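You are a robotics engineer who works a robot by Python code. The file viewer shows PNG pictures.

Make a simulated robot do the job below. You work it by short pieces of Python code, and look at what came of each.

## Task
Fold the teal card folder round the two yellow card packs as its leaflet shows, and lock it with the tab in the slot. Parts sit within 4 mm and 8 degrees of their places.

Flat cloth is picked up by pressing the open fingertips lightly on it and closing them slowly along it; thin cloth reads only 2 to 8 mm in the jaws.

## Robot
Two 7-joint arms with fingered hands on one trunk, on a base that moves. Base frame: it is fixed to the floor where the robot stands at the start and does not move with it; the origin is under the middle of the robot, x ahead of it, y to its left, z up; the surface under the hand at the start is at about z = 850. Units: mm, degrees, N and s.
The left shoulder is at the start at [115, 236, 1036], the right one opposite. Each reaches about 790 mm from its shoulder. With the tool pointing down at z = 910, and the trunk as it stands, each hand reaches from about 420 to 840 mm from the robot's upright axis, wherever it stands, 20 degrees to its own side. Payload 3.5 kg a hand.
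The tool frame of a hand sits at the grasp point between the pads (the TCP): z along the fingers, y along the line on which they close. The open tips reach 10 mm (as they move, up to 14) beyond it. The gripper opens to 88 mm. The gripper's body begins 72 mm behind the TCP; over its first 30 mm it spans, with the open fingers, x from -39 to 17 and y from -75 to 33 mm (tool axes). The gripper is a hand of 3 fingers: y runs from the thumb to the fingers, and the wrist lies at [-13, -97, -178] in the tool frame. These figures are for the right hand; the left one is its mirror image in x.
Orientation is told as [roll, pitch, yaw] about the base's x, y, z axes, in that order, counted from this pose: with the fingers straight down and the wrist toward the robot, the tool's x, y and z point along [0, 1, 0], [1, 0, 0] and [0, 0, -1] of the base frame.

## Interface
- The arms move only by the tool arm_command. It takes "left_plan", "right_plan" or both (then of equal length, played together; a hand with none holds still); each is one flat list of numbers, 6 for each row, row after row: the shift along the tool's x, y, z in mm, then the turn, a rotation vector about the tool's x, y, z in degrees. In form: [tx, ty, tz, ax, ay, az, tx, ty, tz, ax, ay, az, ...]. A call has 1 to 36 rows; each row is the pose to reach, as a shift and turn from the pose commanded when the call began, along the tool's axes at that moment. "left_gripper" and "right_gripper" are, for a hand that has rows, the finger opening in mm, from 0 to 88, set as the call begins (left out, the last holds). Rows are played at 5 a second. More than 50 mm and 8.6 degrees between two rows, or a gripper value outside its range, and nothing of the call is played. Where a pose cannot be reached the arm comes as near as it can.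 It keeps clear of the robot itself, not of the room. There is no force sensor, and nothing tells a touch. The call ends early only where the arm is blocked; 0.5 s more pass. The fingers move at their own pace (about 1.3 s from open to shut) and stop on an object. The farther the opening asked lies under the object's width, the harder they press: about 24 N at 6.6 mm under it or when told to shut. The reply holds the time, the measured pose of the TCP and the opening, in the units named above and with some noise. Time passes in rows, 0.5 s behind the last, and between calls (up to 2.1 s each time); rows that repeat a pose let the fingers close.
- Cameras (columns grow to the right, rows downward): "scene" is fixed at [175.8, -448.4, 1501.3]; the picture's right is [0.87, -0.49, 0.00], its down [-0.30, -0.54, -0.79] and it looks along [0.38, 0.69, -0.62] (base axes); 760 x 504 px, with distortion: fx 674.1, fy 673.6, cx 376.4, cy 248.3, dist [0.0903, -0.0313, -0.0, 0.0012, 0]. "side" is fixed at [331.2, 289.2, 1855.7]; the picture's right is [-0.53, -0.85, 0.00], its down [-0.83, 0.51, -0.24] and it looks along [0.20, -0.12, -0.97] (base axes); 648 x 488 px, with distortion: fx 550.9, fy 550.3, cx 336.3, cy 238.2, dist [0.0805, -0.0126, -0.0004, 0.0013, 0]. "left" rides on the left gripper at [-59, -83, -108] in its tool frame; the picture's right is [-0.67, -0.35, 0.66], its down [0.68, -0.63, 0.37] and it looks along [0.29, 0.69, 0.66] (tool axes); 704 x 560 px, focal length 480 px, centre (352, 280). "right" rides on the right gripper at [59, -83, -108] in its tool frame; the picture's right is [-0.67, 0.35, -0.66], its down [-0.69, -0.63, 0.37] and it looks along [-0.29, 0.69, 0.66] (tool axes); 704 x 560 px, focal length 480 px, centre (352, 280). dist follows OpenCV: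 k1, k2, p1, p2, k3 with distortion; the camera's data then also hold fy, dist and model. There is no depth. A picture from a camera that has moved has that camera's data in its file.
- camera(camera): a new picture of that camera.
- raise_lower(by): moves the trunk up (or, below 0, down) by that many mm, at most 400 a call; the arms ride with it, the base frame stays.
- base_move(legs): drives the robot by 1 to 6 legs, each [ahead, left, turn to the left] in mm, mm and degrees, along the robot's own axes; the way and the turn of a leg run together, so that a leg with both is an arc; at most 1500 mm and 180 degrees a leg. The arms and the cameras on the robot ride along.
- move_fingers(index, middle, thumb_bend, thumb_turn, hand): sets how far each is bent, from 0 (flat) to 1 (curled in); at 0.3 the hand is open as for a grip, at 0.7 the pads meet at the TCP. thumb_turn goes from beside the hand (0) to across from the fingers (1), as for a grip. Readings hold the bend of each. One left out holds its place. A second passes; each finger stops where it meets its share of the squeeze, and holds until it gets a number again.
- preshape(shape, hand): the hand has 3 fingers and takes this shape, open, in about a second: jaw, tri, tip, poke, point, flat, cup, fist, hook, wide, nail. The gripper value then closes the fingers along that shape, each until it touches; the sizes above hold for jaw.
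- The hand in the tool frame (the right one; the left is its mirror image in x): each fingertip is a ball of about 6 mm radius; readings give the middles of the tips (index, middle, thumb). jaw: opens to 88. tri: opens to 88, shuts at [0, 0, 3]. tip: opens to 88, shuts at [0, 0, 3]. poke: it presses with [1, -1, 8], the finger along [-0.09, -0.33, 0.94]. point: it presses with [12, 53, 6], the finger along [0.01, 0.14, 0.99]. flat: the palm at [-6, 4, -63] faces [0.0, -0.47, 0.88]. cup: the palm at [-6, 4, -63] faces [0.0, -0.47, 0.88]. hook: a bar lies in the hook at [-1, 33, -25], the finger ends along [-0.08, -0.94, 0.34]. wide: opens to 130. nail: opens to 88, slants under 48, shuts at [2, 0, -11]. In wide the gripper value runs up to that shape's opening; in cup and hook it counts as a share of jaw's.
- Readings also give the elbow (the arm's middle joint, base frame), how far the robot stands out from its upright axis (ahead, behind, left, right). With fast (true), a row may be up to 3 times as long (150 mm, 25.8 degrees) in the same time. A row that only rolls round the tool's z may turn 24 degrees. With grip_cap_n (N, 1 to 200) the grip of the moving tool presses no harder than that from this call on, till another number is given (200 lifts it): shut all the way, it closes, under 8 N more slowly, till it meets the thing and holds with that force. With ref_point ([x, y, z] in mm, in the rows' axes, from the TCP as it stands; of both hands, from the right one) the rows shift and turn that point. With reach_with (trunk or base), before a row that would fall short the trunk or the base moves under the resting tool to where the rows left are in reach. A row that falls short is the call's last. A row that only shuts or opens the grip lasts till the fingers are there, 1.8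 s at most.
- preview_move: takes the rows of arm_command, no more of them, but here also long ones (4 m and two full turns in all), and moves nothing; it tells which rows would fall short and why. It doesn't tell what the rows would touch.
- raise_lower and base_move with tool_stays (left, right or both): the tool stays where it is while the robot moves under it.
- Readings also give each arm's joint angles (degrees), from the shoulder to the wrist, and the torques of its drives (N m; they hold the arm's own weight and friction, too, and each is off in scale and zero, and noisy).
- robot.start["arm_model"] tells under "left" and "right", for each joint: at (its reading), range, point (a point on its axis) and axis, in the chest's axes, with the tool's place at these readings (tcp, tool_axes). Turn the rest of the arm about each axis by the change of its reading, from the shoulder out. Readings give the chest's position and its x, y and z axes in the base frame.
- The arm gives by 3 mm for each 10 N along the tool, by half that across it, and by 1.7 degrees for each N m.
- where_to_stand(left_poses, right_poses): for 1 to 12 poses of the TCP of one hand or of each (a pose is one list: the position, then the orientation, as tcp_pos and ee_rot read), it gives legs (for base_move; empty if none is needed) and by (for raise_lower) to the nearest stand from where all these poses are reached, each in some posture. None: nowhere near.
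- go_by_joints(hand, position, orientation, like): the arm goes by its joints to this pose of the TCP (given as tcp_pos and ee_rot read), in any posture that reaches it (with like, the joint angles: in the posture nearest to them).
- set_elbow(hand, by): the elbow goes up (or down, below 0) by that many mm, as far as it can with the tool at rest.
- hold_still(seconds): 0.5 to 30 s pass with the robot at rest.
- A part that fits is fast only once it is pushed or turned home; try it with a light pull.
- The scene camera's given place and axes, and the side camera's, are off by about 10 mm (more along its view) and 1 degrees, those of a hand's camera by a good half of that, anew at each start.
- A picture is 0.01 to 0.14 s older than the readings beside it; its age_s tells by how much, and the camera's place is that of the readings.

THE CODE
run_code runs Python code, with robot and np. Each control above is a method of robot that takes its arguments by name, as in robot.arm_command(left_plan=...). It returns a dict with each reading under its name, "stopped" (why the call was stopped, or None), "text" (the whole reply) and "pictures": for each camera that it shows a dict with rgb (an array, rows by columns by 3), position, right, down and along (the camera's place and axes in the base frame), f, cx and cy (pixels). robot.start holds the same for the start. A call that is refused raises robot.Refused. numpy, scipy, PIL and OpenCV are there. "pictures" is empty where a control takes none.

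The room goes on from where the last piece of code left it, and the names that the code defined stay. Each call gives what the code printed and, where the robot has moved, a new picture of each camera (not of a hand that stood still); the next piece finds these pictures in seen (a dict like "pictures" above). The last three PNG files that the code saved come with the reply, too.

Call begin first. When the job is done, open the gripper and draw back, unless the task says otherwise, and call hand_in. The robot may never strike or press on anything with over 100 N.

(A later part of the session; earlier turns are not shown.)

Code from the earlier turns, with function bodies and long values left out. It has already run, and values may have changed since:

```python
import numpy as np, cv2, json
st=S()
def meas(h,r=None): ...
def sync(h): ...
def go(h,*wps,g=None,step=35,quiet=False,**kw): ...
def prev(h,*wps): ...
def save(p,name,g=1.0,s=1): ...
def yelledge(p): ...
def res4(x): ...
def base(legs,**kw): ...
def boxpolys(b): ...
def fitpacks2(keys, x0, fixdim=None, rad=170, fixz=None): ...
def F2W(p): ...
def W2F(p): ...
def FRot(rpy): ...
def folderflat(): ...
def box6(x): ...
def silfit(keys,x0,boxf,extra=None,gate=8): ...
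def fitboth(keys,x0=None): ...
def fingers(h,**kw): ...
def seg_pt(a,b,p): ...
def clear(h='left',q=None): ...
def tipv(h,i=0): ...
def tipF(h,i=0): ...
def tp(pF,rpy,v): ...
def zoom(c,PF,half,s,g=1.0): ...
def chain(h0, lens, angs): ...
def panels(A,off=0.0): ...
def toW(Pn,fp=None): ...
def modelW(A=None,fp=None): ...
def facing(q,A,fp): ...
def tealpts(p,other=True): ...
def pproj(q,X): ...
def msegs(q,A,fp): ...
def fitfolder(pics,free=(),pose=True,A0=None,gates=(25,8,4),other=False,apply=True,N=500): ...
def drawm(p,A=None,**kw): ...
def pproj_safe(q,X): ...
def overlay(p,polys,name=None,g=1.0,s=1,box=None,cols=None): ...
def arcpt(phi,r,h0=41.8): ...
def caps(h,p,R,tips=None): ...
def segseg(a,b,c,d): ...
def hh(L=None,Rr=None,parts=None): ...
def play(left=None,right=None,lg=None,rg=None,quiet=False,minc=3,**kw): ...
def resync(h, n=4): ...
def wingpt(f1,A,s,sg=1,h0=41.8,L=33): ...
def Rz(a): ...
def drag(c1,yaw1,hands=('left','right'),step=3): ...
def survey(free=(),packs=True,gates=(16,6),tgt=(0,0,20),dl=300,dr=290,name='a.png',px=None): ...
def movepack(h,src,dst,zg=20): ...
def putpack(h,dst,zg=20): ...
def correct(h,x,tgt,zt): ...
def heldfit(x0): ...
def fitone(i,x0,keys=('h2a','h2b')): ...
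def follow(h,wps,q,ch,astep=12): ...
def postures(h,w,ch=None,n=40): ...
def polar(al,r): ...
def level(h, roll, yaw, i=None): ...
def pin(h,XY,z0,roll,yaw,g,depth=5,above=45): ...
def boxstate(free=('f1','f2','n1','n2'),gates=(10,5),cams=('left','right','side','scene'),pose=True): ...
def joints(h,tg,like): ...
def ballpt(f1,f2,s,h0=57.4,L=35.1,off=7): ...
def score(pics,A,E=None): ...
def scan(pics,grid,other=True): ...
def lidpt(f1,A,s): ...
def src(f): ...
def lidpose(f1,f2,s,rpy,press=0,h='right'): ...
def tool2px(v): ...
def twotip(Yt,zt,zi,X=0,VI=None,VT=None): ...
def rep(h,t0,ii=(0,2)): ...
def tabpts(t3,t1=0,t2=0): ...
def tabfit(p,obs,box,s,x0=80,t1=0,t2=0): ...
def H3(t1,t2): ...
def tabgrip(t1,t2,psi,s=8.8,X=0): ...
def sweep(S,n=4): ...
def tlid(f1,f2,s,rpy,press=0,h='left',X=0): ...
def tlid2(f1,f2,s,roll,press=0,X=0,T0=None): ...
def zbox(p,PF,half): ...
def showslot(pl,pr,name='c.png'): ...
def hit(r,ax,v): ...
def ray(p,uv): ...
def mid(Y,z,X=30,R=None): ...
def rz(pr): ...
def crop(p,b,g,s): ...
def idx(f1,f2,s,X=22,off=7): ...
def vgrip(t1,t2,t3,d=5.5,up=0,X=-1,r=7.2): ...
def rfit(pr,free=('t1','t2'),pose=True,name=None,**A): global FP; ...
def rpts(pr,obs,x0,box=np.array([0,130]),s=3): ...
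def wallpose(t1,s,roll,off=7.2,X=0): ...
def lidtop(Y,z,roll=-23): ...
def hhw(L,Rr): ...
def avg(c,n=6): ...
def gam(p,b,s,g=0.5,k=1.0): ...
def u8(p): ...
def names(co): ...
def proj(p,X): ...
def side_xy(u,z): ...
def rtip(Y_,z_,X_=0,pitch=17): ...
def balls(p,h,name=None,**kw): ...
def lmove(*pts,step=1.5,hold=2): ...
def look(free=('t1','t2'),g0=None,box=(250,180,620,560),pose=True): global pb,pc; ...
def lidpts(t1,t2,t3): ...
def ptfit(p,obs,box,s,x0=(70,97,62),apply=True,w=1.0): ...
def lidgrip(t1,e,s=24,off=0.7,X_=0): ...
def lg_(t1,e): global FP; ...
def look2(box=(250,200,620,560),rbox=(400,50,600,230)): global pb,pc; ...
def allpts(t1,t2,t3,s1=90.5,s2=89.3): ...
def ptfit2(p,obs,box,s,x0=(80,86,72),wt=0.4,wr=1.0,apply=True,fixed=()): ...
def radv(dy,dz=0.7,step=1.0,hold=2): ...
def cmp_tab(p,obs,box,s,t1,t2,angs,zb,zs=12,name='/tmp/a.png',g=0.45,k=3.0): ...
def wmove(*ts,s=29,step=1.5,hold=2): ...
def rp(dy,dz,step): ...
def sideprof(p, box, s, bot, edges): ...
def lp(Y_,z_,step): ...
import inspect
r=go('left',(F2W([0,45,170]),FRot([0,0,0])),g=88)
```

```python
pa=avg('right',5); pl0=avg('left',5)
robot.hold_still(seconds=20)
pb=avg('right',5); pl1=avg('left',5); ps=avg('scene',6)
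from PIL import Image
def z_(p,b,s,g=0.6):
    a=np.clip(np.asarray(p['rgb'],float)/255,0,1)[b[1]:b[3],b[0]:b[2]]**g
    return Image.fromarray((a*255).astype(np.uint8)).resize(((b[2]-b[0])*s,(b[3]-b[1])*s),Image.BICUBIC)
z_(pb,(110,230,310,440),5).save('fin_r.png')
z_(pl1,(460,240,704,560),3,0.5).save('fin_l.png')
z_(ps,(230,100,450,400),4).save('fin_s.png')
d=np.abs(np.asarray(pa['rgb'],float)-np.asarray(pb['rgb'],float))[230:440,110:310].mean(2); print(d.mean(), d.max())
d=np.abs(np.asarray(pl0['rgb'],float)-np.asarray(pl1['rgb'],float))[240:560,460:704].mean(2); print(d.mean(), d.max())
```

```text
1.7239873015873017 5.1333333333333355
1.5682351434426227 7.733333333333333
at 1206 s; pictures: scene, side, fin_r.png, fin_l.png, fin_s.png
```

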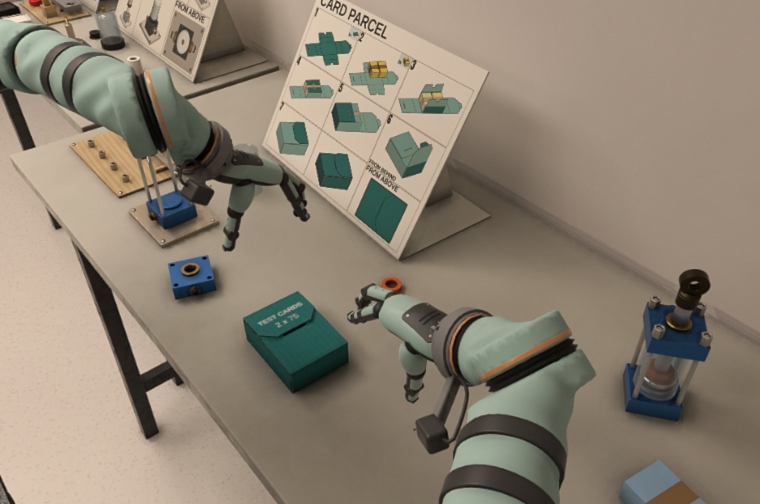

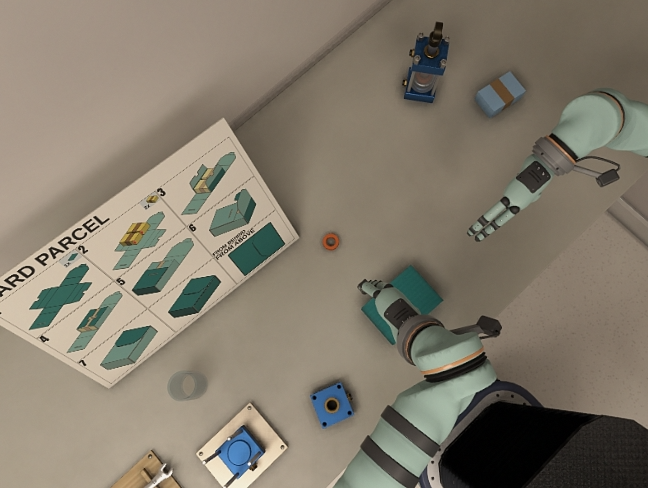

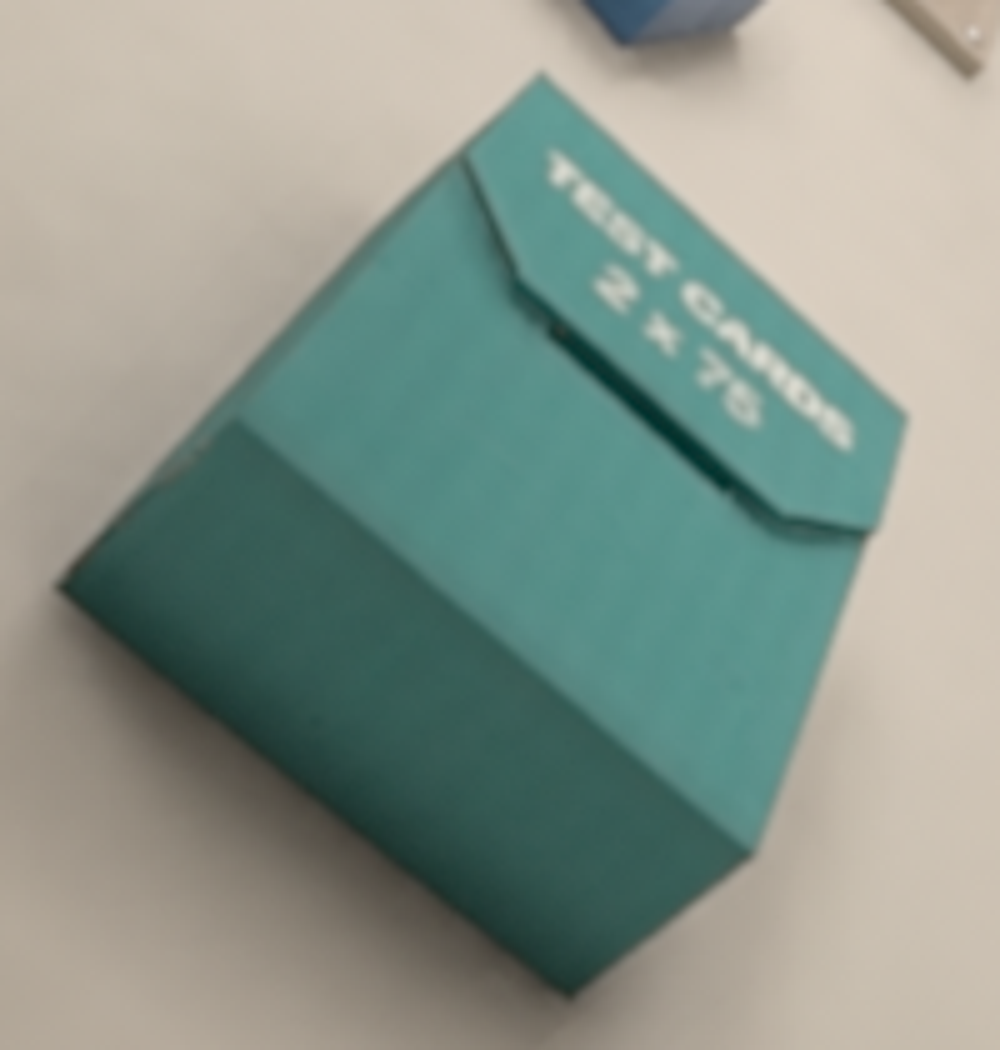

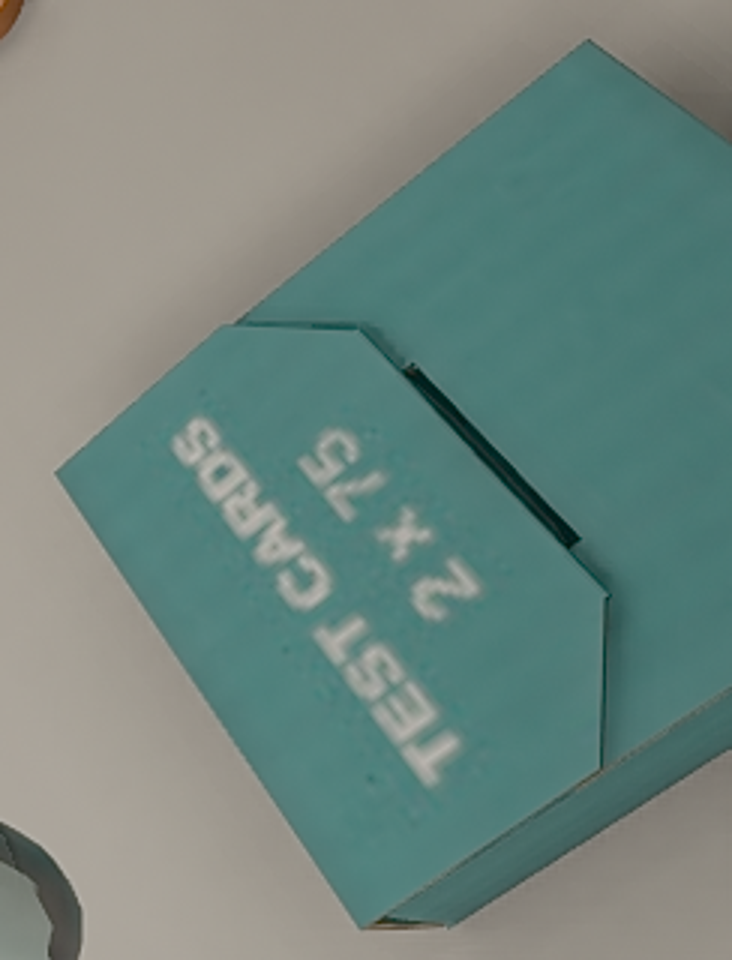

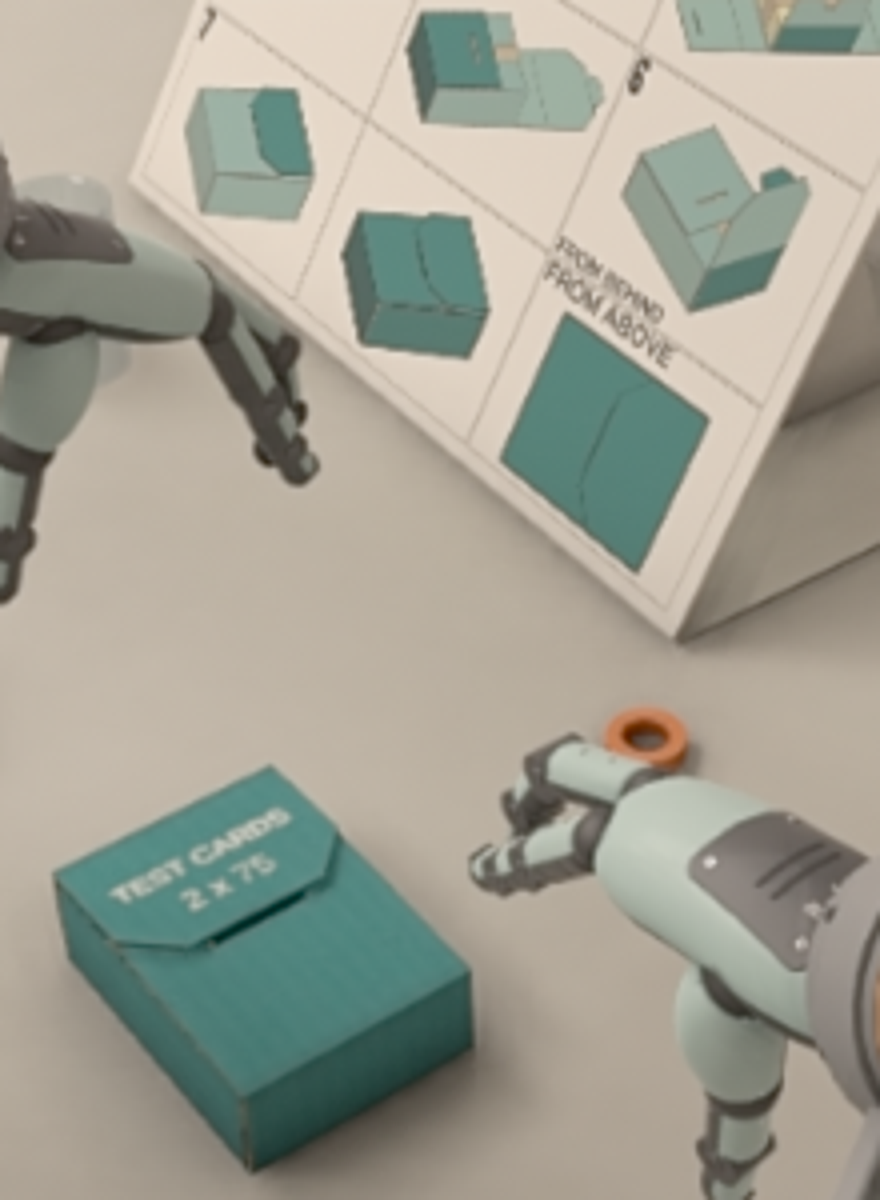

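Request:
hand_in()

```text
Handed in.
```

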